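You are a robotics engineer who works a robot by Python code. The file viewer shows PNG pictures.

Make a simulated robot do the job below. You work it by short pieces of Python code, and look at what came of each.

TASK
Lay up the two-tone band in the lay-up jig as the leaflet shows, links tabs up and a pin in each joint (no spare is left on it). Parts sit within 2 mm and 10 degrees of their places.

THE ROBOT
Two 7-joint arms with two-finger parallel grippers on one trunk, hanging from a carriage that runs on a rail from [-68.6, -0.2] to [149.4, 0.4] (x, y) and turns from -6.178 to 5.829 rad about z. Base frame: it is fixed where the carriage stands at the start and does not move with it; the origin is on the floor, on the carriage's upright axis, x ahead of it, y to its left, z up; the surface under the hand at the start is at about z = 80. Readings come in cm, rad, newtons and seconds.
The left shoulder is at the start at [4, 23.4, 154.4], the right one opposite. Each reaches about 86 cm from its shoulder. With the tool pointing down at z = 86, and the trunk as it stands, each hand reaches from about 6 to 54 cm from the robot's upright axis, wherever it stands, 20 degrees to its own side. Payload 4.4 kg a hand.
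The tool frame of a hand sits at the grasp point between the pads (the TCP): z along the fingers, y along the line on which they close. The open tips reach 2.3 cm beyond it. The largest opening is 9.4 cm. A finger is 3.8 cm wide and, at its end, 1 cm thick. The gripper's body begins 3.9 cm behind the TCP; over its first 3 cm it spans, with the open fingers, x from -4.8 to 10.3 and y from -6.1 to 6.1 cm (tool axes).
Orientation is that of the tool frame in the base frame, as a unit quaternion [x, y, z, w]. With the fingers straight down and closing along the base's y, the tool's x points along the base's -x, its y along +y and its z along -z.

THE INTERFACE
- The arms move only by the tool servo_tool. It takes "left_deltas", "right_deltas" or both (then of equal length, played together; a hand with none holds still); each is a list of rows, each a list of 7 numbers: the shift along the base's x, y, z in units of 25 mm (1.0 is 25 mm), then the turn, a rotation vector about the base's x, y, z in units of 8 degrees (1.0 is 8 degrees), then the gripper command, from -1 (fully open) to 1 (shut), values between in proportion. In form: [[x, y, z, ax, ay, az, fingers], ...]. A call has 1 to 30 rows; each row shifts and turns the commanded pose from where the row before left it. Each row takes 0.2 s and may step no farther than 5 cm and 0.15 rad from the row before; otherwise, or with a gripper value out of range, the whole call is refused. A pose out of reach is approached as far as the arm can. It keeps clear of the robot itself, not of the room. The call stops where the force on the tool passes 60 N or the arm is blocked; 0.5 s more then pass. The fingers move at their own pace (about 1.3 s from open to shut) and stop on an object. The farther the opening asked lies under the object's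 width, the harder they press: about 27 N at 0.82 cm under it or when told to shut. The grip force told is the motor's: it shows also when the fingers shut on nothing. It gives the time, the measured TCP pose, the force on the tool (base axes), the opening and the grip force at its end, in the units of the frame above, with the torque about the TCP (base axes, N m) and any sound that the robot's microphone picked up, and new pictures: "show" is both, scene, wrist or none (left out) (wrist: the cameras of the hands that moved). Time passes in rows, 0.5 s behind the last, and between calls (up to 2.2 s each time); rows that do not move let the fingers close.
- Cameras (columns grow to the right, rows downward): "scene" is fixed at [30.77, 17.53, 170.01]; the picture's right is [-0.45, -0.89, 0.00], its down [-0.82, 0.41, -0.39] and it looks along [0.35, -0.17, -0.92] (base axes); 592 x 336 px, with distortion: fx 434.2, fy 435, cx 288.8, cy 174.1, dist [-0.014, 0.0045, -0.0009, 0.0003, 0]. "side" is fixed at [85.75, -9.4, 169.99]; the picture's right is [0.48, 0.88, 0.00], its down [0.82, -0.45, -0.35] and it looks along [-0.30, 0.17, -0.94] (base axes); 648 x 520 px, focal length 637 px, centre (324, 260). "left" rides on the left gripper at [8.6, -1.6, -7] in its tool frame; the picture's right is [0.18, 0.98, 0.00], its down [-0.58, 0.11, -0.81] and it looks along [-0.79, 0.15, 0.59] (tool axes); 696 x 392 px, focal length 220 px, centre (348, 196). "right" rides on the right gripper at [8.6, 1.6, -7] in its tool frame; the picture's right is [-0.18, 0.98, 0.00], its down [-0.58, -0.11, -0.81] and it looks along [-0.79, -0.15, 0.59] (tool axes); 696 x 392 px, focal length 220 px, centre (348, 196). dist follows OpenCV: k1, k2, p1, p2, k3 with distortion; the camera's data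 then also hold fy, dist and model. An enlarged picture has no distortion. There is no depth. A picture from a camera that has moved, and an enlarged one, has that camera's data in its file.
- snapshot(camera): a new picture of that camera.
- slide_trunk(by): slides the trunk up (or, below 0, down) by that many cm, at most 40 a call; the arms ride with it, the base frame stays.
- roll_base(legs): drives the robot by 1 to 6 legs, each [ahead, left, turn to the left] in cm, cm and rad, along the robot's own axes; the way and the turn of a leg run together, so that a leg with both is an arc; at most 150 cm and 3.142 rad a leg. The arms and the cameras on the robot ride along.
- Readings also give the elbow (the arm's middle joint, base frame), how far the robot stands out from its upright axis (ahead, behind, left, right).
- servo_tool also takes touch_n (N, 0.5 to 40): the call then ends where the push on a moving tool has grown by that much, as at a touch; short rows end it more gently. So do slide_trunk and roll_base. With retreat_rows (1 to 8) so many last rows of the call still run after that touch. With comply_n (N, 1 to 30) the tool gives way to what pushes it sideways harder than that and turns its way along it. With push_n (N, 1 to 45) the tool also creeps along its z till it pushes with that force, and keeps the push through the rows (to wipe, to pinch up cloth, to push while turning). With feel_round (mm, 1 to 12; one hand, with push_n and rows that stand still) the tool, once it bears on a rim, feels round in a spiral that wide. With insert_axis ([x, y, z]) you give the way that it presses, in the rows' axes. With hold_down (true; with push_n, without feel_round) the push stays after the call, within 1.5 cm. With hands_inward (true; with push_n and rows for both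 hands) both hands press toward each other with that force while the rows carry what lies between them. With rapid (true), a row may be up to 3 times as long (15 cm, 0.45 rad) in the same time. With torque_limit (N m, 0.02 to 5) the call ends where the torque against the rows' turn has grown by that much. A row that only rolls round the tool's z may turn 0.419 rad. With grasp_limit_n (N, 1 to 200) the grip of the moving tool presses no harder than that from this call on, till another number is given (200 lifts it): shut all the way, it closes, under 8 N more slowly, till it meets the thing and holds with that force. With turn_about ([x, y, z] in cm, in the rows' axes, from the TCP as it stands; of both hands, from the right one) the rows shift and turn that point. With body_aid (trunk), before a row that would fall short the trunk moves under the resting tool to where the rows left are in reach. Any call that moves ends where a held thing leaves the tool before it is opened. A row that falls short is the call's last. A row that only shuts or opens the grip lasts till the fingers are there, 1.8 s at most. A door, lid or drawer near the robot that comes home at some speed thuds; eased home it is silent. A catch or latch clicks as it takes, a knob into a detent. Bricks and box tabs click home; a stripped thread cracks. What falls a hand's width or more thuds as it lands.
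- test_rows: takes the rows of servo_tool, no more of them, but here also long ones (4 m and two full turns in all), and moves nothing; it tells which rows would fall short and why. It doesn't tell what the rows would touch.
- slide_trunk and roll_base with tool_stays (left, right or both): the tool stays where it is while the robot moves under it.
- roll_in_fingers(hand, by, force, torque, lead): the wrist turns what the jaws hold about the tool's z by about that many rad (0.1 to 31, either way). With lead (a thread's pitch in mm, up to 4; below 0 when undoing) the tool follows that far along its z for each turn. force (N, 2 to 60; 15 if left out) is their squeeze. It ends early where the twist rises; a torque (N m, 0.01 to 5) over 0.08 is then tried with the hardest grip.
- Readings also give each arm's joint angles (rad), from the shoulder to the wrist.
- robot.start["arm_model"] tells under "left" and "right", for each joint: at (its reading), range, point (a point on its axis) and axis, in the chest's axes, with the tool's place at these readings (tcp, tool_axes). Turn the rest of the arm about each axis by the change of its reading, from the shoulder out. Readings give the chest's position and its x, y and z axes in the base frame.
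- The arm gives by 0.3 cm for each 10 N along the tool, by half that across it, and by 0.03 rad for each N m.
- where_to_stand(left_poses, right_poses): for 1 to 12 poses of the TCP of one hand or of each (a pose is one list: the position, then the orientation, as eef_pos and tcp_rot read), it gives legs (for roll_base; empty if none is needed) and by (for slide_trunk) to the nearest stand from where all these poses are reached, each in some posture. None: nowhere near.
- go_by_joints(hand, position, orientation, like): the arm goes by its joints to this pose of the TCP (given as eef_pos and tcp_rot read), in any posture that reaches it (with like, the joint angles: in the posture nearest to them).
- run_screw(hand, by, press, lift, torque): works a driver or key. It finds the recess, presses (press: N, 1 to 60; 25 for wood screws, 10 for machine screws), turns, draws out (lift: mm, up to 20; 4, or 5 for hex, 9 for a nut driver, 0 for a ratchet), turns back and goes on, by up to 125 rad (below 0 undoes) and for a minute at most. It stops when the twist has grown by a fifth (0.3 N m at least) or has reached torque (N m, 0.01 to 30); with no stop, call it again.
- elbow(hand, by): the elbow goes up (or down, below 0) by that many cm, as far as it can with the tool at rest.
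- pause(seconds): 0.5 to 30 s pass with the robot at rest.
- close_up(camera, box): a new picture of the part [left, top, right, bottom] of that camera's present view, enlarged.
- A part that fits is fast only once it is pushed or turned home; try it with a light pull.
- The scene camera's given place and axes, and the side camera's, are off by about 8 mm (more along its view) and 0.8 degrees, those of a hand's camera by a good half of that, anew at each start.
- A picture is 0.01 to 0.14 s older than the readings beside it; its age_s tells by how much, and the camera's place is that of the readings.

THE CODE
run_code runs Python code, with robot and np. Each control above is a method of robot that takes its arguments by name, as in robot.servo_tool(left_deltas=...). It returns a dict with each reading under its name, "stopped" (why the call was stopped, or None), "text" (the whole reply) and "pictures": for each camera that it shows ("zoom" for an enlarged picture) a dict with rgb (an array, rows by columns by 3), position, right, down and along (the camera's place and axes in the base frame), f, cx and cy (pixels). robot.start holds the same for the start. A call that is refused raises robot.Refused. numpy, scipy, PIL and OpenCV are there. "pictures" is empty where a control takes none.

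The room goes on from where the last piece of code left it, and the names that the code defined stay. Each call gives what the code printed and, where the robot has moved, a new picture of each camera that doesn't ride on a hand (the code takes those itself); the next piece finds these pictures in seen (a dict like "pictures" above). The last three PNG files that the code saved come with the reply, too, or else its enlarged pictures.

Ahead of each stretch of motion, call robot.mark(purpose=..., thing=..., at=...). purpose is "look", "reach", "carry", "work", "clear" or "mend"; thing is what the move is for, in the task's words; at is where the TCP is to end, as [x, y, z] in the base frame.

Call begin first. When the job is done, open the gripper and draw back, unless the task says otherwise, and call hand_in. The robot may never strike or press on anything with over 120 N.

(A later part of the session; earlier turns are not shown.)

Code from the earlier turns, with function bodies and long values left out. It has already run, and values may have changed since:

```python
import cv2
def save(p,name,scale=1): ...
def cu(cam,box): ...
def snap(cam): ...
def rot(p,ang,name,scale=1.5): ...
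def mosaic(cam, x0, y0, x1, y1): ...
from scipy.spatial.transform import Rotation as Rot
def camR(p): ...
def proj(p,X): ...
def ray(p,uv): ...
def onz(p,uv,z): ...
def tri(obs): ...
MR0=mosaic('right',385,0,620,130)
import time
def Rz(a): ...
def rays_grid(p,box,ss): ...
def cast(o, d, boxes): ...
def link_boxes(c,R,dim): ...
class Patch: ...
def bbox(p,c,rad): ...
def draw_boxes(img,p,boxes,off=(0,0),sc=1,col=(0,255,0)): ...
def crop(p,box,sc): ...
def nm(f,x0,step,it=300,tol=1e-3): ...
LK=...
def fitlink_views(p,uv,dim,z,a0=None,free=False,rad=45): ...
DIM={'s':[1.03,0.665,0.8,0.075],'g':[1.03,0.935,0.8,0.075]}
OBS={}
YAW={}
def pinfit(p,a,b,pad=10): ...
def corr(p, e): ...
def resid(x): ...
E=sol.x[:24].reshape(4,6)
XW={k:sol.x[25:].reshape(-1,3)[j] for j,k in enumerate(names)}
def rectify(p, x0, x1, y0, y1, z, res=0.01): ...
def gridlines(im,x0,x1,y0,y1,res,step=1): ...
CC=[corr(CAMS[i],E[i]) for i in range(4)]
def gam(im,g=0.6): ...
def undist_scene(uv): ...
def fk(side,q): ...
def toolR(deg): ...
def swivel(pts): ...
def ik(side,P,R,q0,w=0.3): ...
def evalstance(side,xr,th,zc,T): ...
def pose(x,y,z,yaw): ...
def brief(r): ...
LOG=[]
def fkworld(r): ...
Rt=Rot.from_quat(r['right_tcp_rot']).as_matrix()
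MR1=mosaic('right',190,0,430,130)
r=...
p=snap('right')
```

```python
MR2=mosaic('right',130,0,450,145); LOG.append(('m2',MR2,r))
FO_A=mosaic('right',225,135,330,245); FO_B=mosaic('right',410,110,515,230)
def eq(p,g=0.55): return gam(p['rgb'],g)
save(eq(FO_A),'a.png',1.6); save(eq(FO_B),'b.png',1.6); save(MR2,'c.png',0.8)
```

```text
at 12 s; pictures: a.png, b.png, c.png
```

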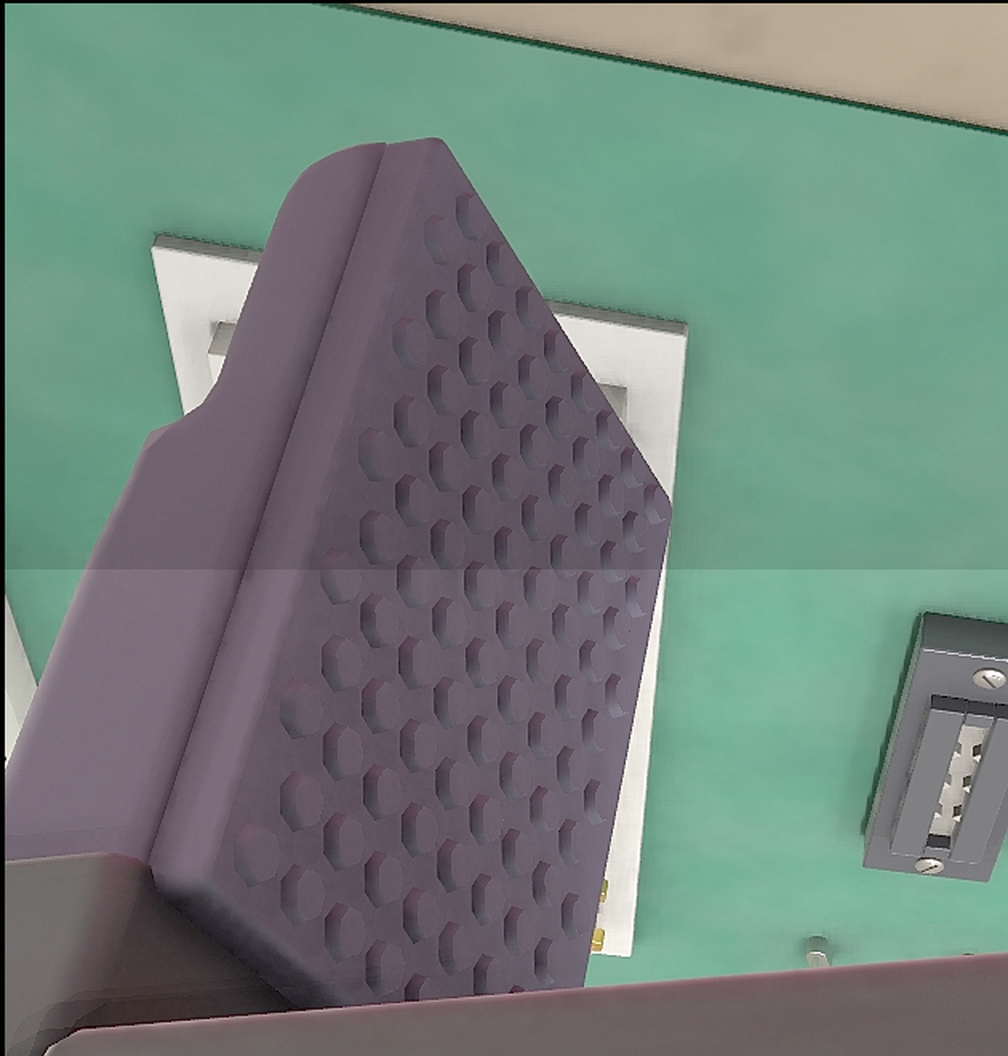

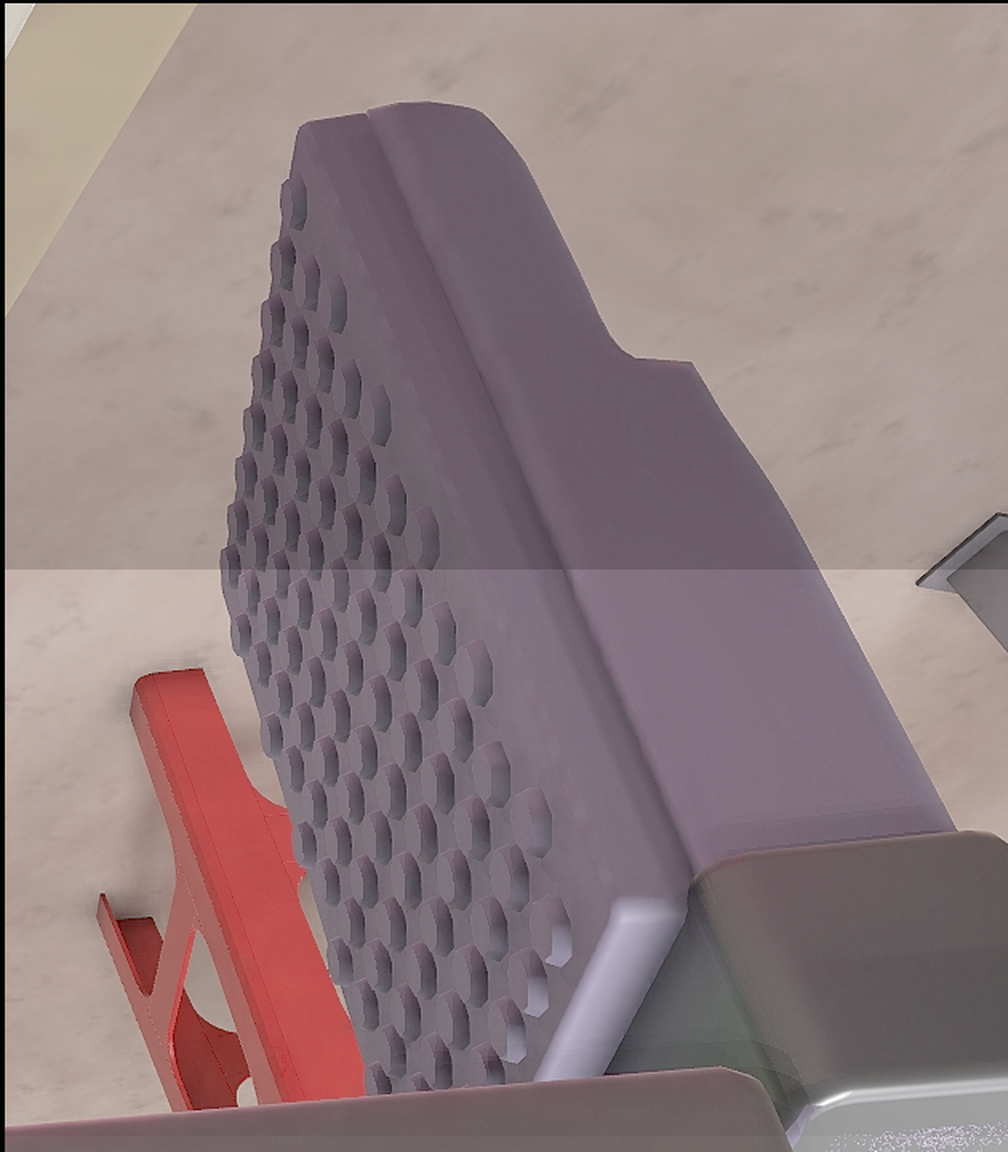

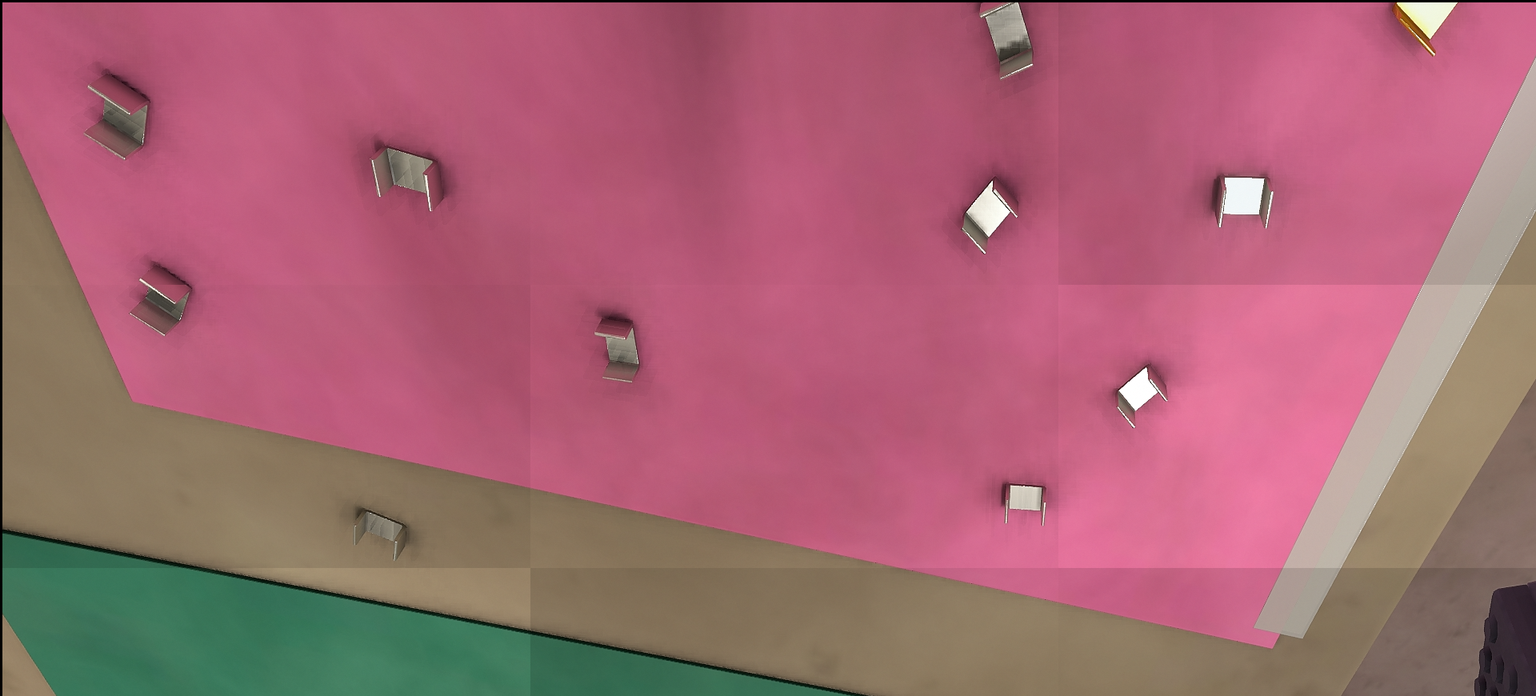

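```python
def G(w): return float(np.clip(1-2*w/9.4,-1,1))
def yawof(R): return np.degrees(np.arctan2(R[1,0],R[0,0]))%360
def est(r):
    p,R=fkworld(r); return 0.5*p+0.5*np.array(r['right_eef_pos']), Rot.from_quat(r['right_tcp_rot']).as_matrix()
def mkrows(P,A,g):
    # P: (n+1,3) cumulative shifts, A: (n+1,3) cumulative rotation vectors in degrees
    dP=np.diff(P,axis=0)/2.5; dA=np.diff(A,axis=0)/8
    g=np.broadcast_to(g,(len(dP),))
    return [[*map(float,a),*map(float,b),float(c)] for a,b,c in zip(dP,dA,g)]
def ease(n):
    v=np.minimum(np.minimum(np.arange(n)+0.6,n-np.arange(n)-0.6),1.8); v=np.maximum(v,0.3); return np.r_[0,np.cumsum(v)/v.sum()]
def line_rows(dp,dyaw=0,g=-1,step=3.0,nmin=1,tilt=(0,0)):
    dp=np.array(dp,float); n=nmin
    while True:
        s=ease(n); m=np.diff(s).max()
        if m*np.linalg.norm(dp)<=step and m*abs(dyaw)<=8.3: break
        n+=1
    return mkrows(s[:,None]*dp,s[:,None]*np.array([tilt[0],tilt[1],dyaw]),g)
def servo(rows,**kw):
    global r
    r=robot.servo_tool(right_deltas=rows,**kw); brief(r)
    if 'sound' in r['text'] or r['stopped']: print(r['text'])
    return r
P,R=est(r); yaw=239.3
tgt=np.r_[XW['s3'][:2]-1.2*toolR(yaw)[:2,0],85.4]; print(P,tgt)
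robot.mark(purpose='reach',thing='steel link',at=[float(tgt[0]),float(tgt[1]),82.7])
rows=line_rows(tgt-P,yaw-yawof(R),G(1.8),nmin=7); print(len(rows))
servo(rows); print(est(r)[0])
p=snap('right'); save(p,'a.png',1.5)
MR3=mosaic('right',200,0,620,250); LOG.append(('m3',MR3,r))
FC=mosaic('right',300,100,420,230); save(eq(FC,0.7),'b.png',1.6)
```

```text
[67.827  4.368 98.75 ] [68.542  3.431 85.4  ]
7
t 13.5 stop None P [68.62  3.58 85.38] yaw 239.33 tilt [0. 0.] w 1.81 gf 0.0 F [ 0.2 -0.2  0. ] elb [ 49. -19. 114.] q [-0.4   0.71  0.27  1.43  0.8  -1.26 -0.11] zc 140.63
[68.625  3.491 85.403]
at 14 s; pictures: scene, side, a.png, b.png
```

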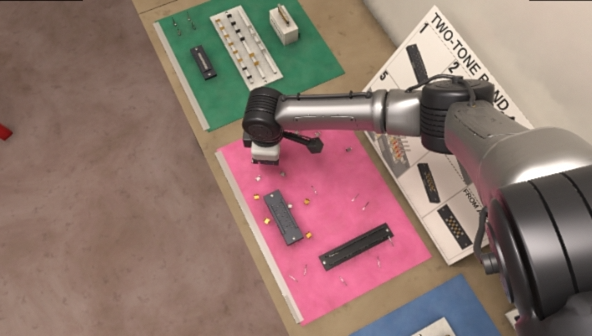

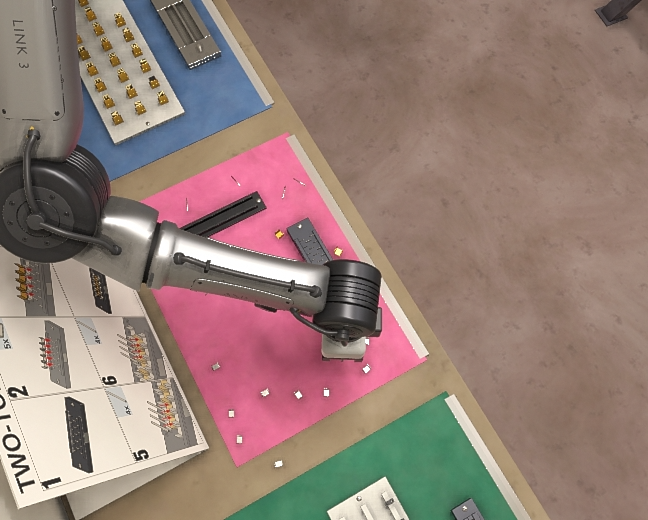

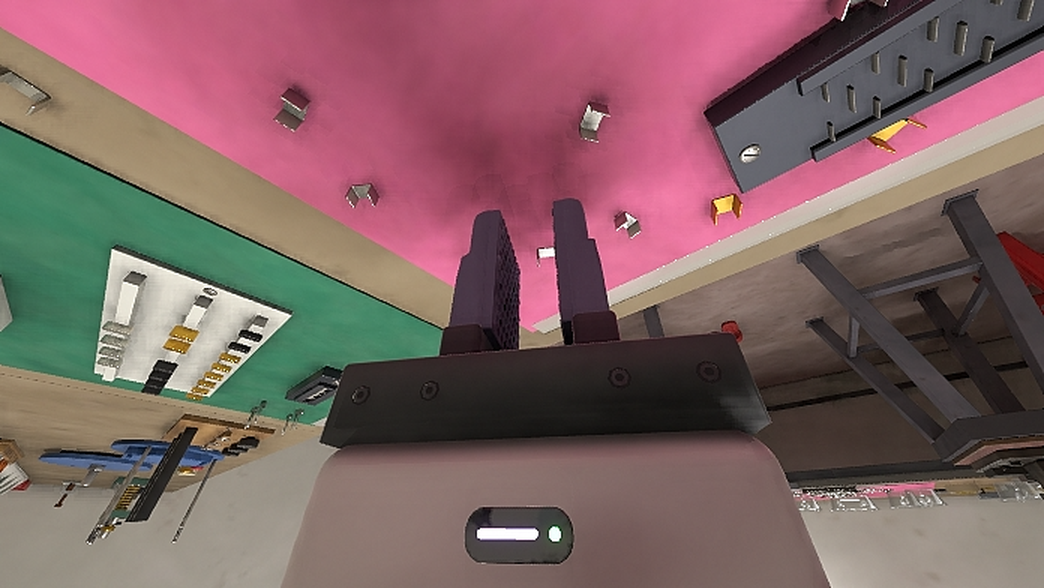

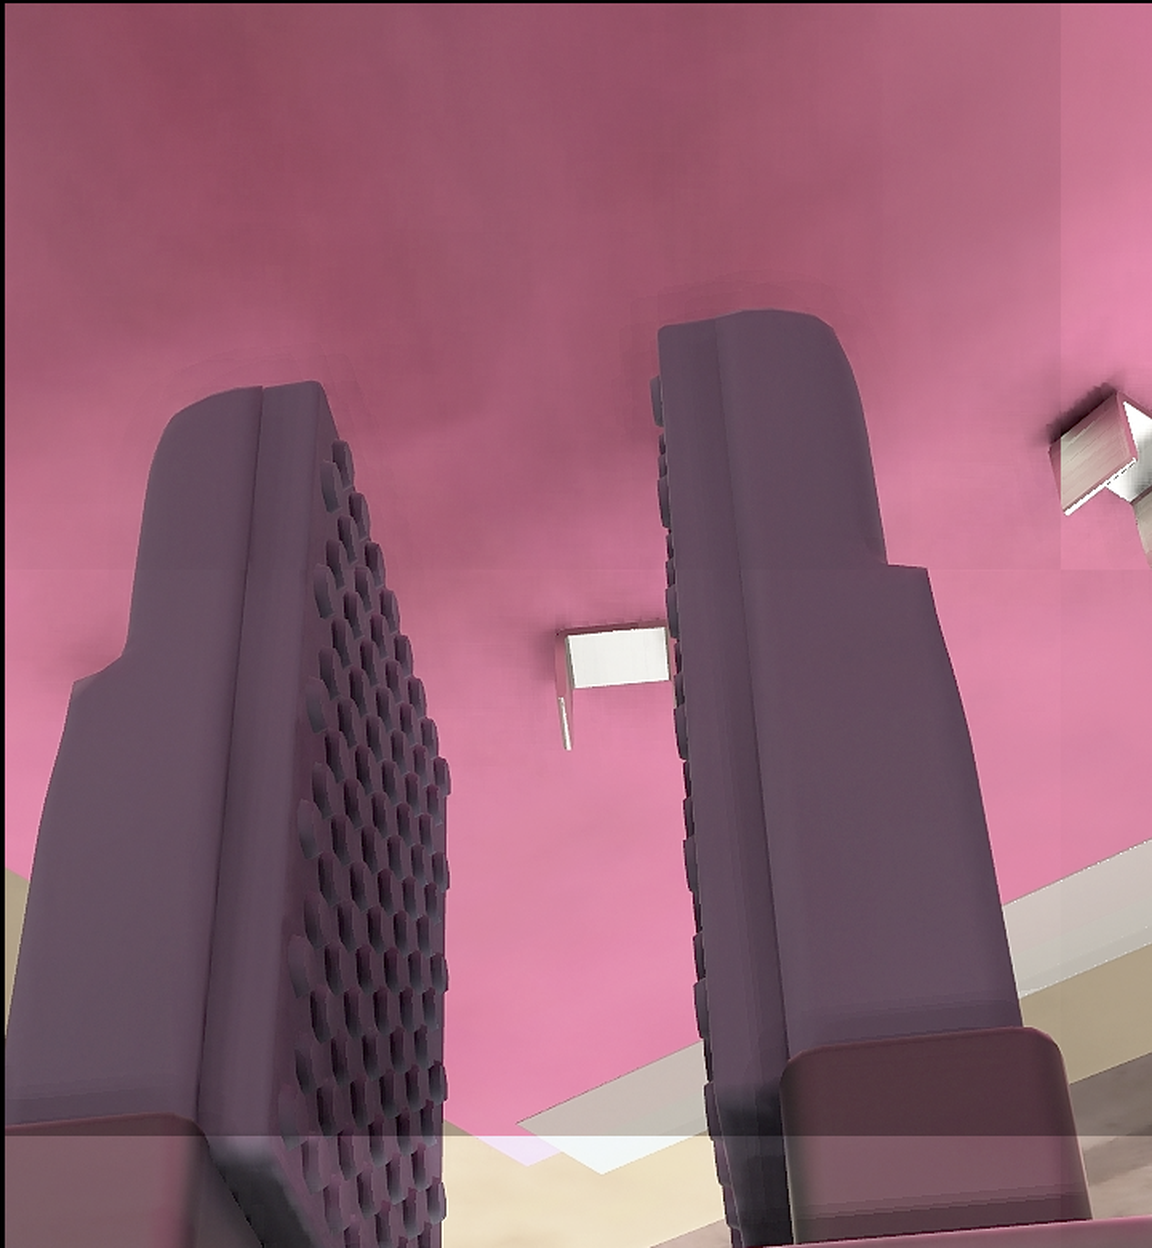

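```python
MS1=mosaic('side',200,300,400,480); save(MS1,'a.png')
MC1=mosaic('scene',225,85,420,300); save(MC1,'b.png')
save(MR3,'c.png',0.6)
print(r['text'])
```

```text
t: 13.5
left_eef_pos: [3.35, 56.81, 99.49]
left_tcp_rot: [-0.584, 0.812, -0.001, -0.001]
left_ft_force: [-0.6, -0.7, -0.2]
left_ft_torque: [0.01, 0.04, -0.04]
left_width: 9.4
left_grasp_force: 0.0
left_joint angles: [0.595, 0.384, -0.693, 1.492, 0.651, -1.744, 0.606]
left_elbow: [-21.42, 35.86, 112.54]
right_eef_pos: [68.62, 3.58, 85.38]
right_tcp_rot: [-0.495, 0.869, 0.0, 0.0]
right_ft_force: [0.2, -0.2, 0.0]
right_ft_torque: [0.03, 0.01, 0.0]
right_width: 1.81
right_grasp_force: 0.0
right_joint angles: [-0.403, 0.71, 0.274, 1.429, 0.803, -1.257, -0.106]
right_elbow: [48.61, -19.4, 114.02]
right joints allow a turn about the tool's z of: [4.887, -3.142]
trunk travel left (down, up): [-54.1, 22.9]
robot x, y, heading: [3.99, -0.21, 1.248]
stands out: [59.0, 10.8, 43.9, 65.3]
chest position: [4.15, -0.02, 140.63]
chest axes: [[0.3196, 0.9476, -0.0001], [-0.9476, 0.3196, -0.0001], [0.0, 0.0001, 1.0]]
at 14 s; pictures: a.png, b.png, c.png
```

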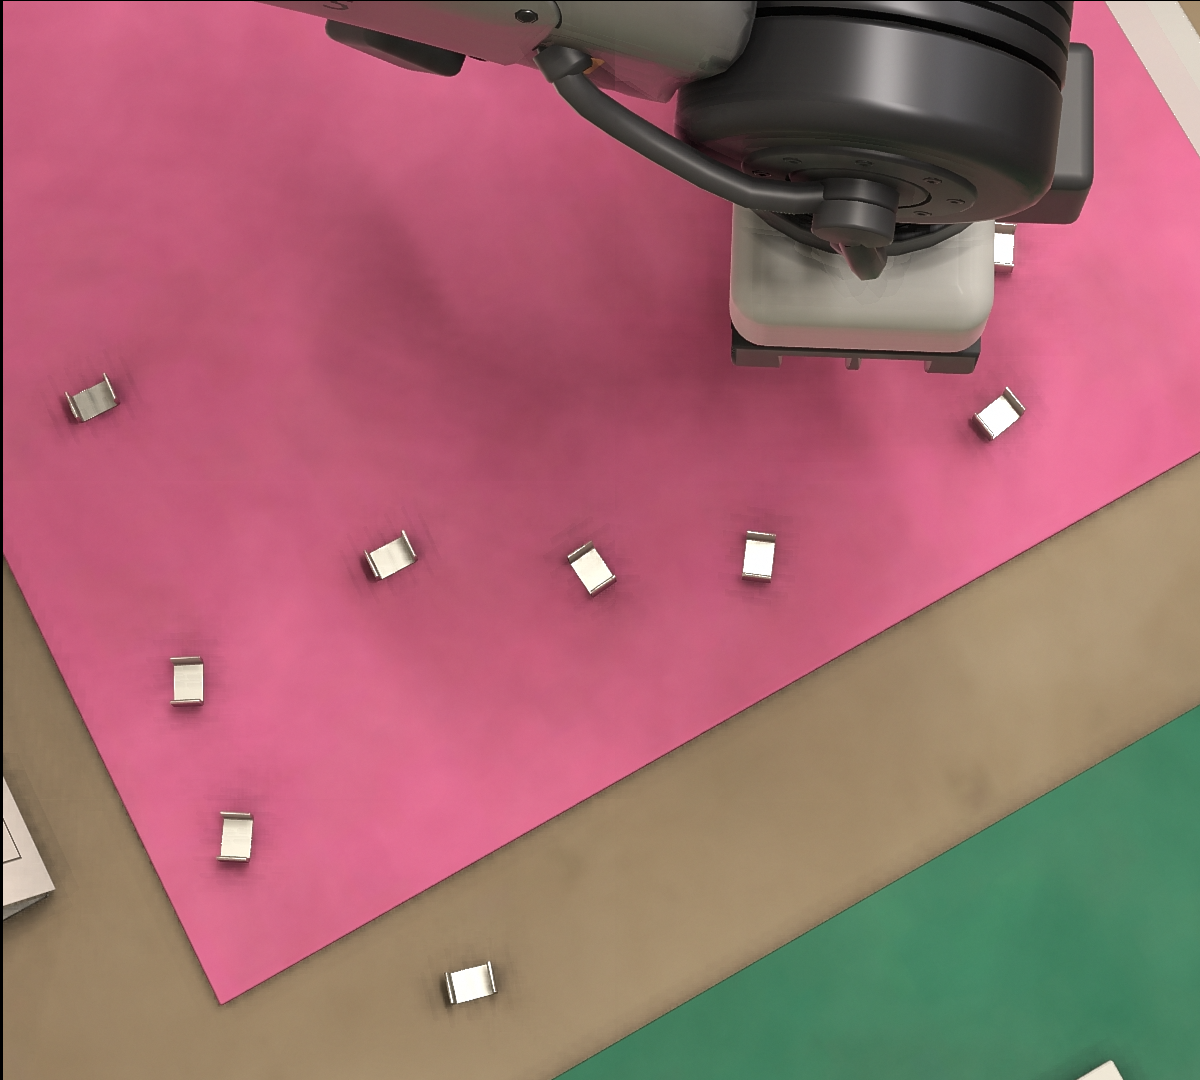

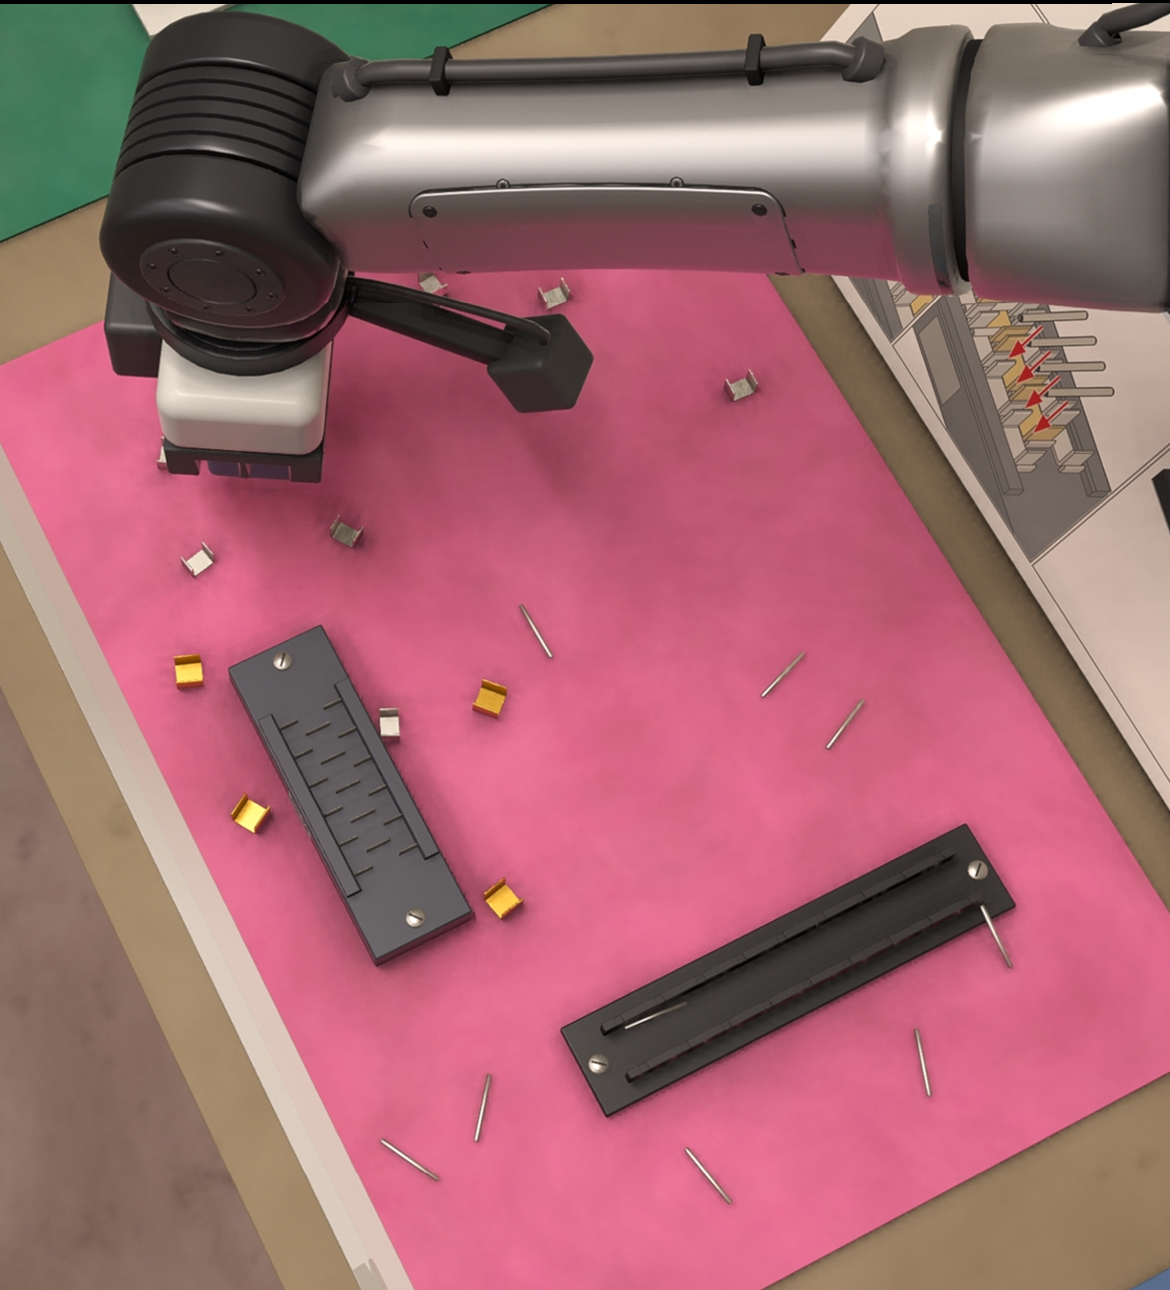

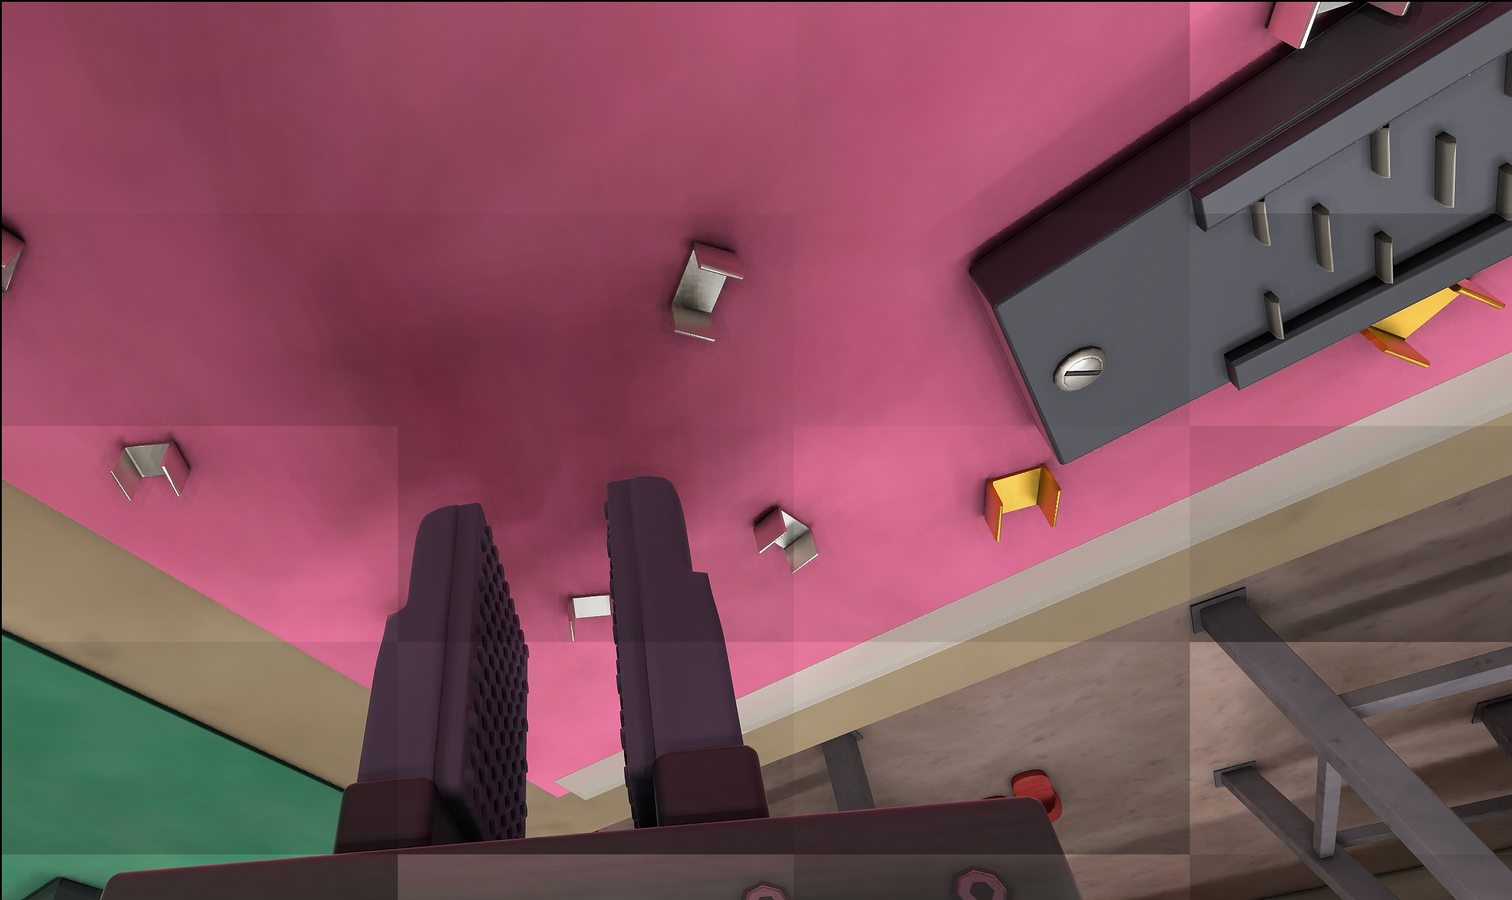

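```python
LOG.insert(0,('m0',MR0,robot.start))
CAM_T0=np.array([8.6,1.6,-7.0]); CAM_R0=camR({'right':[-0.184,0.983,0],'down':[-0.581,-0.108,-0.807],'along':[-0.793,-0.148,0.591]})
HE=np.array([-0.142,-0.093,-0.3,0,0.012,0.001])
def handcam(p,P=np.zeros(3),R=np.eye(3),he=None):
    he=HE if he is None else he
    q=dict(p); q['position']=P+R@(CAM_T0+he[:3]@CAM_R0)
    q['right'],q['down'],q['along']=Rot.from_rotvec(he[3:]).as_matrix()@CAM_R0@R.T
    return q
# new place of s3
uv=(759,557); c=corr(MS1,E[0]); v,cst,im=fitlink_views(c,uv,DIM['s'],79.64,rad=38); print(v,np.degrees(v[2]))
XW['s3n']=np.array([v[0],v[1],79.94]); YAW['s3n']=[np.degrees(v[2])]
OBS[('s3n',0)]=proj(CC[0],XW['s3n'])[0]
save(MR1,'b.png'); 
tiles=[]
for vi,(nme,M,rr) in enumerate(LOG):
    if vi==0: continue
    P,R=est(rr); c=handcam(M,P,R)
    for k in [k for k in XW if k in LK or k=='s3n']:
        if k==('s3' if vi==3 else 's3n'): continue
        uv=proj(c,XW[k])[0]; dist=np.linalg.norm(XW[k]-c['position']); rad=int(1317*1.05/dist*1.25)+12
        H,W=M['rgb'].shape[:2]
        if (XW[k]-c['position'])@c['along']<0 or not(rad*0.8<uv[0]<W-rad*.8 and rad*.8<uv[1]<H-rad*.8): continue
        tiles.append((vi,k,uv,rad))
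print([(a,b,c.round(0),d) for a,b,c,d in tiles])
```

```text
[74.43  -1.93   2.522  1.03   0.665  0.8    0.075] 144.49767073531598
[(1, 's10', array([122., 105.]), 49), (1, 's11', array([297., 367.]), 48), (1, 's4', array([1034.,  207.]), 53), (1, 's5', array([924., 330.]), 52), (1, 's6', array([543., 158.]), 52), (2, 's1', array([1536.,  228.]), 74), (2, 's10', array([181., 350.]), 61), (2, 's11', array([457., 646.]), 59), (2, 's3', array([1220.,  243.]), 75), (2, 's4', array([1411.,  474.]), 72), (2, 's5', array([1266.,  611.]), 69), (2, 's6', array([755., 414.]), 69), (2, 's7', array([488., 195.]), 68), (2, 's9', array([124., 116.]), 64), (3, 'g2', array([2361.,  460.]), 101), (3, 'g4', array([1671.,  792.]), 107), (3, 's1', array([1274.,  854.]), 113), (3, 's2', array([1130.,  415.]), 136), (3, 's4', array([953., 989.]), 108), (3, 's5', array([ 668., 1025.]), 103), (3, 's3n', array([202., 730.]), 112)]
at 14 s; pictures: b.png
```

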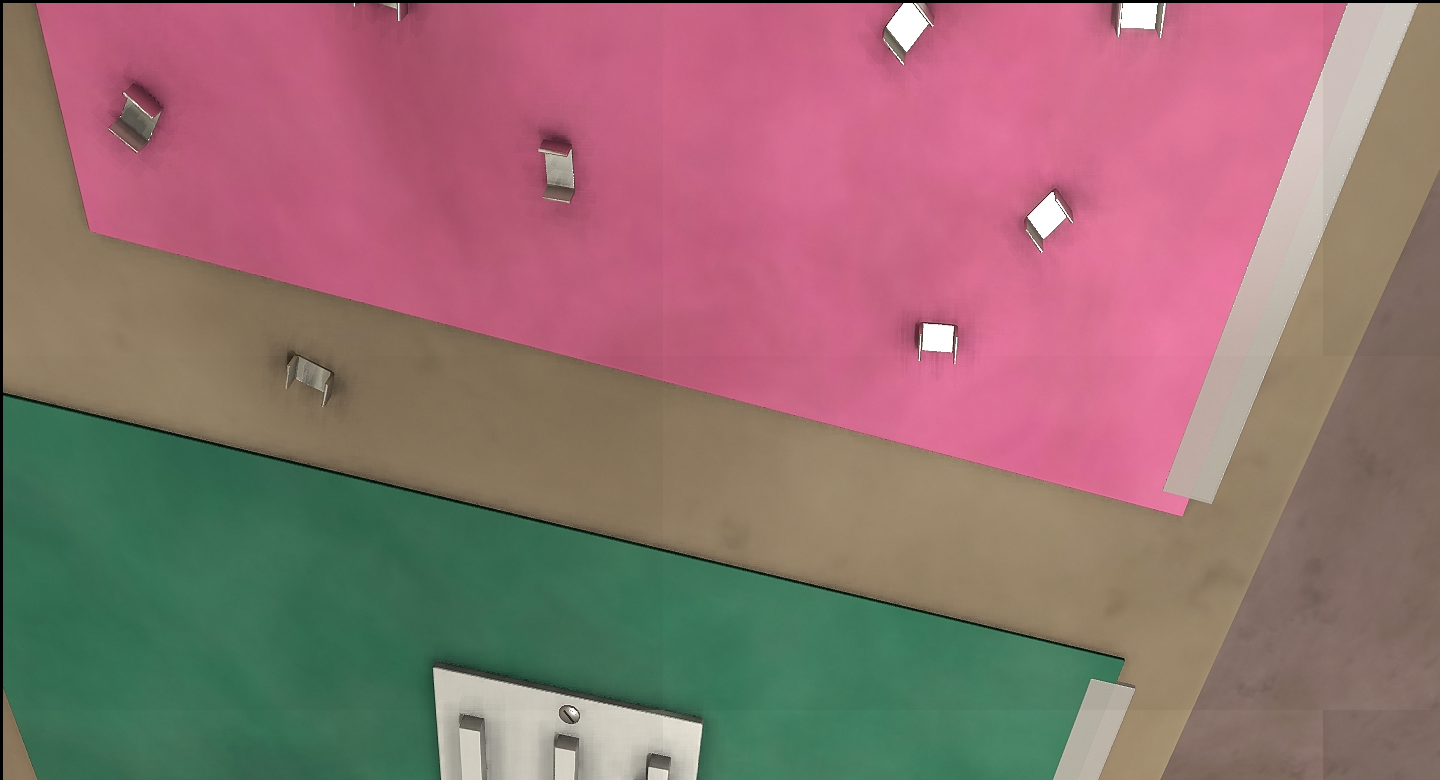

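```python
INIT={1:(1,{'s10':(137,118),'s11':(310,378),'s4':(1049,220),'s5':(937,341),'s6':(558,172)},{'mat':(90,231),'mat2':(1183,516)}),
2:(0.8,{'s9':(120,116),'s10':(162,300),'s7':(406,177),'s6':(618,349),'s3':(989,215),'s1':(1245,199),'s4':(1141,394),'s5':(1025,502),'s11':(380,533)},{'mat':(134,402),'mat2':(1274,648)}),
3:(0.6,{'s2':(703,290),'s1':(787,540),'g4':(1022,500),'s3n':(150,468)},{'js2':(1080,369),'j3':(999,306),'j4':(1062,462),'mat2':(558,797)})}
tiles=[]
for vi,(sc,lk,pts) in INIT.items():
    nme,M,rr=LOG[vi]; P,R=est(rr); c=handcam(M,P,R)
    for k,uv in lk.items():
        uv=np.array(uv)/sc; dist=np.linalg.norm(XW[k]-c['position']); rad=int(1317*1.0/dist)+6
        v,cst,im=fitlink_views(c,uv,DIM[k[0]],79.8,a0=np.radians(np.mean(YAW[k])),rad=rad)
        OBS[(k,3+vi)]=proj(c,np.array([v[0],v[1],80.1]))[0]; tiles.append(cv2.resize(im,(250,250),interpolation=cv2.INTER_AREA))
        print(vi,k,v[:2],np.degrees(v[2]).round(1))
    for k,uv in pts.items(): OBS[(k,3+vi)]=np.array(uv)/sc
save(np.vstack([np.hstack(tiles[i:i+6]) for i in range(0,18,6)]),'a.png')
```

```text
1 s10 [ 74.259 -14.99 ] 148.2
1 s11 [ 79.623 -11.729] 75.0
1 s4 [70.84   7.128] 146.1
1 s5 [74.323  5.063] 99.2
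1 s6 [72.818 -5.083] 4.2
2 s9 [ 70.806 -14.519] 154.1
2 s10 [ 74.463 -15.065] 148.2
2 s7 [70.511 -9.08 ] 89.3
2 s6 [72.903 -5.104] 2.4
2 s3 [68.116  2.77 ] 149.3
2 s1 [66.579  7.852] 102.9
2 s4 [70.941  7.085] 146.4
2 s5 [74.428  5.016] 101.1
2 s11 [ 79.704 -11.716] 75.5
3 s2 [64.814  2.723] 35.9
3 s1 [66.341  8.067] 99.7
3 g4 [62.49  10.339] 160.3
3 s3n [74.422 -1.232] 145.5
at 14 s; pictures: a.png
```

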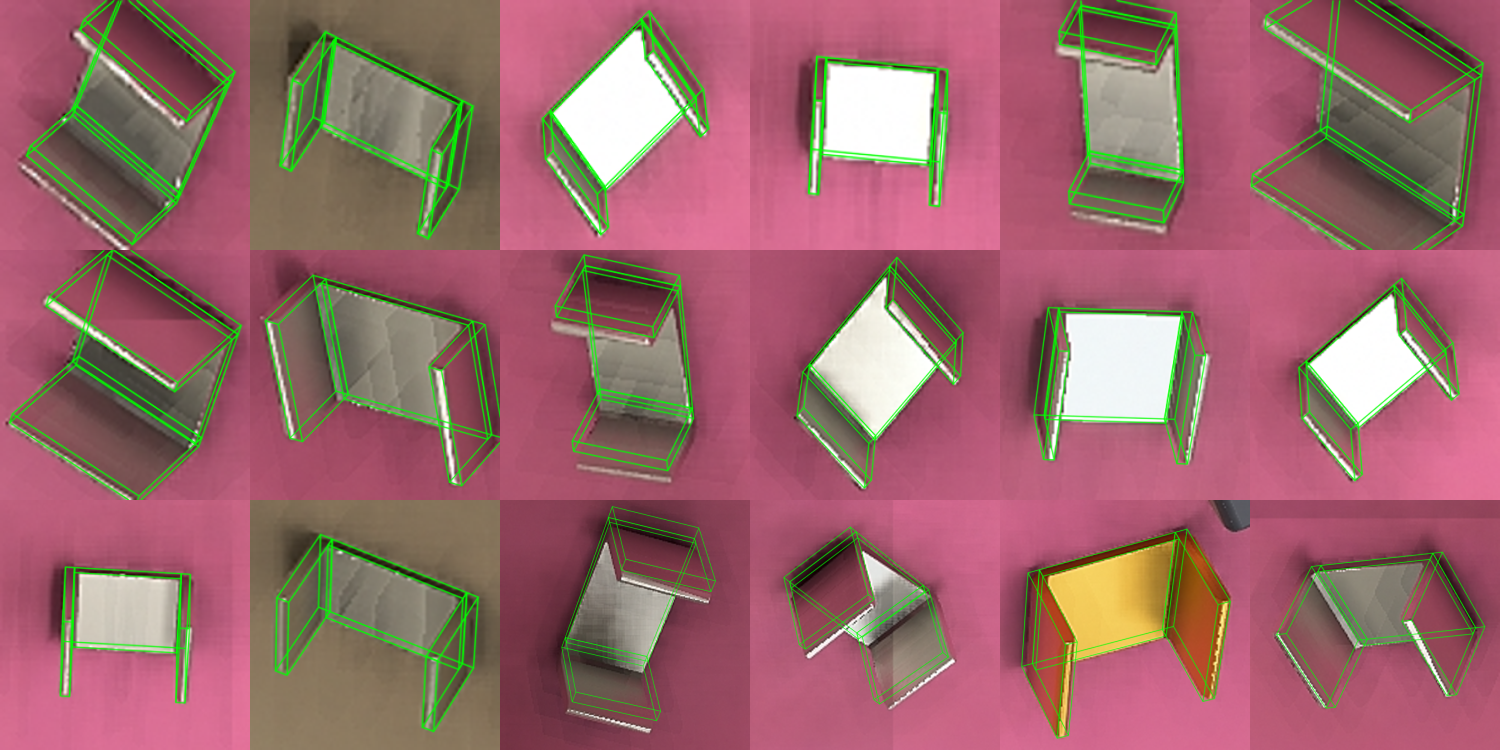

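```python
from scipy.ndimage import map_coordinates
class Grad:
    def __init__(s,p,sig=1.0,s0=0.012):
        im=np.sqrt(p['rgb'].astype(np.float32)/255+0.01); im=cv2.GaussianBlur(im,(0,0),sig)
        s.g=np.concatenate([cv2.Sobel(im,cv2.CV_32F,1,0,ksize=3)/8,cv2.Sobel(im,cv2.CV_32F,0,1,ksize=3)/8],2); s.s0=s0
        s.H,s.W=im.shape[:2]
    def at(s,uv,n):
        sh=uv.shape[:-1]; u=(uv.reshape(-1,2)-0.5).astype(np.float32); N=len(u); w=1000; pad=(-N)%w
        u=np.r_[u,np.zeros((pad,2),np.float32)].reshape(-1,w,2)
        gx=cv2.remap(np.ascontiguousarray(s.g[...,:3]) if not hasattr(s,'gx') else s.gx,u,None,cv2.INTER_LINEAR) if False else None
        if not hasattr(s,'gx'): s.gx=np.ascontiguousarray(s.g[...,:3]); s.gy=np.ascontiguousarray(s.g[...,3:])
        gx=cv2.remap(s.gx,u,None,cv2.INTER_LINEAR).reshape(-1,3)[:N].reshape(*sh,3); gy=cv2.remap(s.gy,u,None,cv2.INTER_LINEAR).reshape(-1,3)[:N].reshape(*sh,3)
        return np.linalg.norm(gx*n[...,0:1]+gy*n[...,1:2],axis=-1)
    def score(s,uv,n):
        v=s.at(uv,n); return v/(v+s.s0)
def sample_segs(segs,ds):
    P=[];D=[];W=[]
    for sg in segs:
        a,b=np.array(sg[0],float),np.array(sg[1],float); w=sg[2] if len(sg)>2 else 1.
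        L=np.linalg.norm(b-a); n=max(2,int(L/ds)); t=(np.arange(n)+0.5)/n
        P.append(a+t[:,None]*(b-a)); D.append(np.tile((b-a)/L,(n,1))); W.append(np.full(n,w))
    return np.vstack(P),np.vstack(D),np.concatenate(W)
def visible(o,X,boxes,eps=0.006):
    d=X-o; vis=np.ones(len(X),bool)
    for R,c,lo,hi in boxes:
        dl=d@R; ol=(o-c)@R; dl=np.where(np.abs(dl)<1e-9,1e-9,dl)
        t1=(np.array(lo)+eps-ol)/dl; t2=(np.array(hi)-eps-ol)/dl
        tn=np.minimum(t1,t2).max(1); tf=np.maximum(t1,t2).min(1)
        vis&=~((tn<tf)&(tn<1)&(tn>0))
    return vis
def link_segs(dim):
    L,W,H,t=dim; S=[]; rr=0.06
    for s in(-1,1):
        xo,xi=s*L/2,s*(L/2-t)
        S+=[((xo,-W/2,H-0.01),(xo,W/2,H-0.01),1.5),((xi,-W/2,H-0.01),(xi,W/2,H-0.01),1.5),((xo,-W/2,rr),(xo,W/2,rr),0.3),((xi,-W/2,t+.02),(xi,W/2,t+.02),0.3)]
        for y in(-W/2,W/2):
            S+=[((xo,y,rr),(xo,y,H),1),((xi,y,t+rr),(xi,y,H),1),((xo,y,H),(xi,y,H),2)]
        S+=[((-L/2+t+rr,s*W/2,t),(L/2-t-rr,s*W/2,t),1.5),((-L/2+2*rr,s*W/2,0),(L/2-2*rr,s*W/2,0),0.4)]
    return S
def projn(p,X,D):
    sh=X.shape[:-1]; a=proj(p,X.reshape(-1,3)); b=proj(p,(X+0.01*D).reshape(-1,3)); t=b-a; ln=np.linalg.norm(t,axis=1,keepdims=True)+1e-9; t=t/ln
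    return a.reshape(*sh,2),np.c_[-t[:,1],t[:,0]].reshape(*sh,2),ln.reshape(sh)
def edge_link(p,c0,a0,dim,rng=0.15,arng=4,occ=[],gr=None,R0=np.eye(3),freez=False):
    gr=gr or Grad(p); Pl,Dl,Wl=sample_segs(link_segs(dim),0.03); c0=np.array(c0,float)
    R=R0@Rz(a0); vis=visible(p['position'],Pl@R.T+c0,link_boxes(c0,R,dim)+occ); Pl,Dl,Wl=Pl[vis],Dl[vis],Wl[vis]
    _,_,ln=projn(p,Pl@R.T+c0,Dl@R.T); Wl=Wl*np.clip(ln/np.percentile(ln,80),0.1,1); Wl=Wl/Wl.sum()
    st=min(0.025,rng/3); g=np.arange(-rng,rng+1e-6,st); off=np.array([[x,y,0] for x in g for y in g]); best=[]
    for da in np.radians(np.arange(-arng,arng+.1,2)):
        R=R0@Rz(a0+da); X=(Pl@R.T+c0)[None]+off[:,None]
        uv,n,_=projn(p,X,np.broadcast_to(Dl@R.T,X.shape)); sc=gr.score(uv,n)@Wl; i=sc.argmax(); best.append((sc[i],off[i,0],off[i,1],da))
    _,dx,dy,da=max(best)
    def f(v):
        R=R0@Rz(v[2]); uv,n,_=projn(p,Pl@R.T+np.array([v[0],v[1],v[3] if freez else c0[2]]),Dl@R.T); return -gr.score(uv,n)@Wl
    v,c=nm(f,[c0[0]+dx,c0[1]+dy,a0+da]+([c0[2]] if freez else []),[.012,.012,.02]+([0.03] if freez else []),250)
    return np.array([v[0],v[1],v[3] if freez else c0[2]]),v[2],-c
def show_link(p,c,a,dim,size=250,R0=np.eye(3)):
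    uv=proj(p,c+[0,0,0.4])[0]; rad=int(p['f']*1.0/((c-p['position'])@p['along'])*1.05)
    sc=size/(2*rad); box=[int(uv[0])-rad,int(uv[1])-rad,int(uv[0])+rad,int(uv[1])+rad]
    im,off=crop(p,box,sc); im=cv2.resize(im,(size,size))
    return draw_boxes(im,p,link_boxes(c,R0@Rz(a),dim),off,sc)
t0=time.time(); tiles=[]
for vi,(sc,lk,pts) in INIT.items():
    nme,M,rr=LOG[vi]; P,R=est(rr); c=handcam(M,P,R); gr=Grad(M)
    for k,uv in lk.items():
        c0=onz(c,OBS[(k,3+vi)],80.1)-[0,0,0.3]
        cc,a,s=edge_link(c,c0,np.radians(np.mean(YAW[k])),DIM[k[0]],gr=gr)
        OBS[(k,3+vi)]=proj(c,cc+[0,0,0.3])[0]; tiles.append(show_link(c,cc,a,DIM[k[0]]))
        print(vi,k,cc,np.degrees(a).round(1),round(s,2))
save(np.vstack([np.hstack(tiles[i:i+6]) for i in range(0,18,6)]),'a.png'); print(time.time()-t0)
```

```text
1 s10 [ 74.34  -15.057  79.8  ] 148.6 0.8
1 s11 [ 79.616 -11.738  79.8  ] 75.3 0.78
1 s4 [70.856  7.125 79.8  ] 146.8 0.86
1 s5 [74.328  5.078 79.8  ] 100.0 0.85
1 s6 [72.905 -5.081 79.8  ] 5.3 0.82
2 s9 [ 70.834 -14.545  79.8  ] 154.8 0.75
2 s10 [ 74.488 -15.093  79.8  ] 148.4 0.77
2 s7 [70.509 -9.095 79.8  ] 89.1 0.78
2 s6 [73.026 -5.118 79.8  ] 5.9 0.75
2 s3 [68.144  2.766 79.8  ] 149.5 0.84
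2 s1 [66.58   7.881 79.8  ] 103.0 0.86
2 s4 [70.96   7.081 79.8  ] 146.8 0.84
2 s5 [74.419  5.04  79.8  ] 100.8 0.84
2 s11 [ 79.698 -11.714  79.8  ] 75.3 0.71
3 s2 [64.888  2.775 79.8  ] 34.1 0.71
3 s1 [66.344  8.194 79.8  ] 103.6 0.8
3 g4 [62.485 10.343 79.8  ] 160.7 0.82
3 s3n [74.458 -1.251 79.8  ] 144.0 0.72
4.309762477874756
at 14 s; pictures: a.png
```

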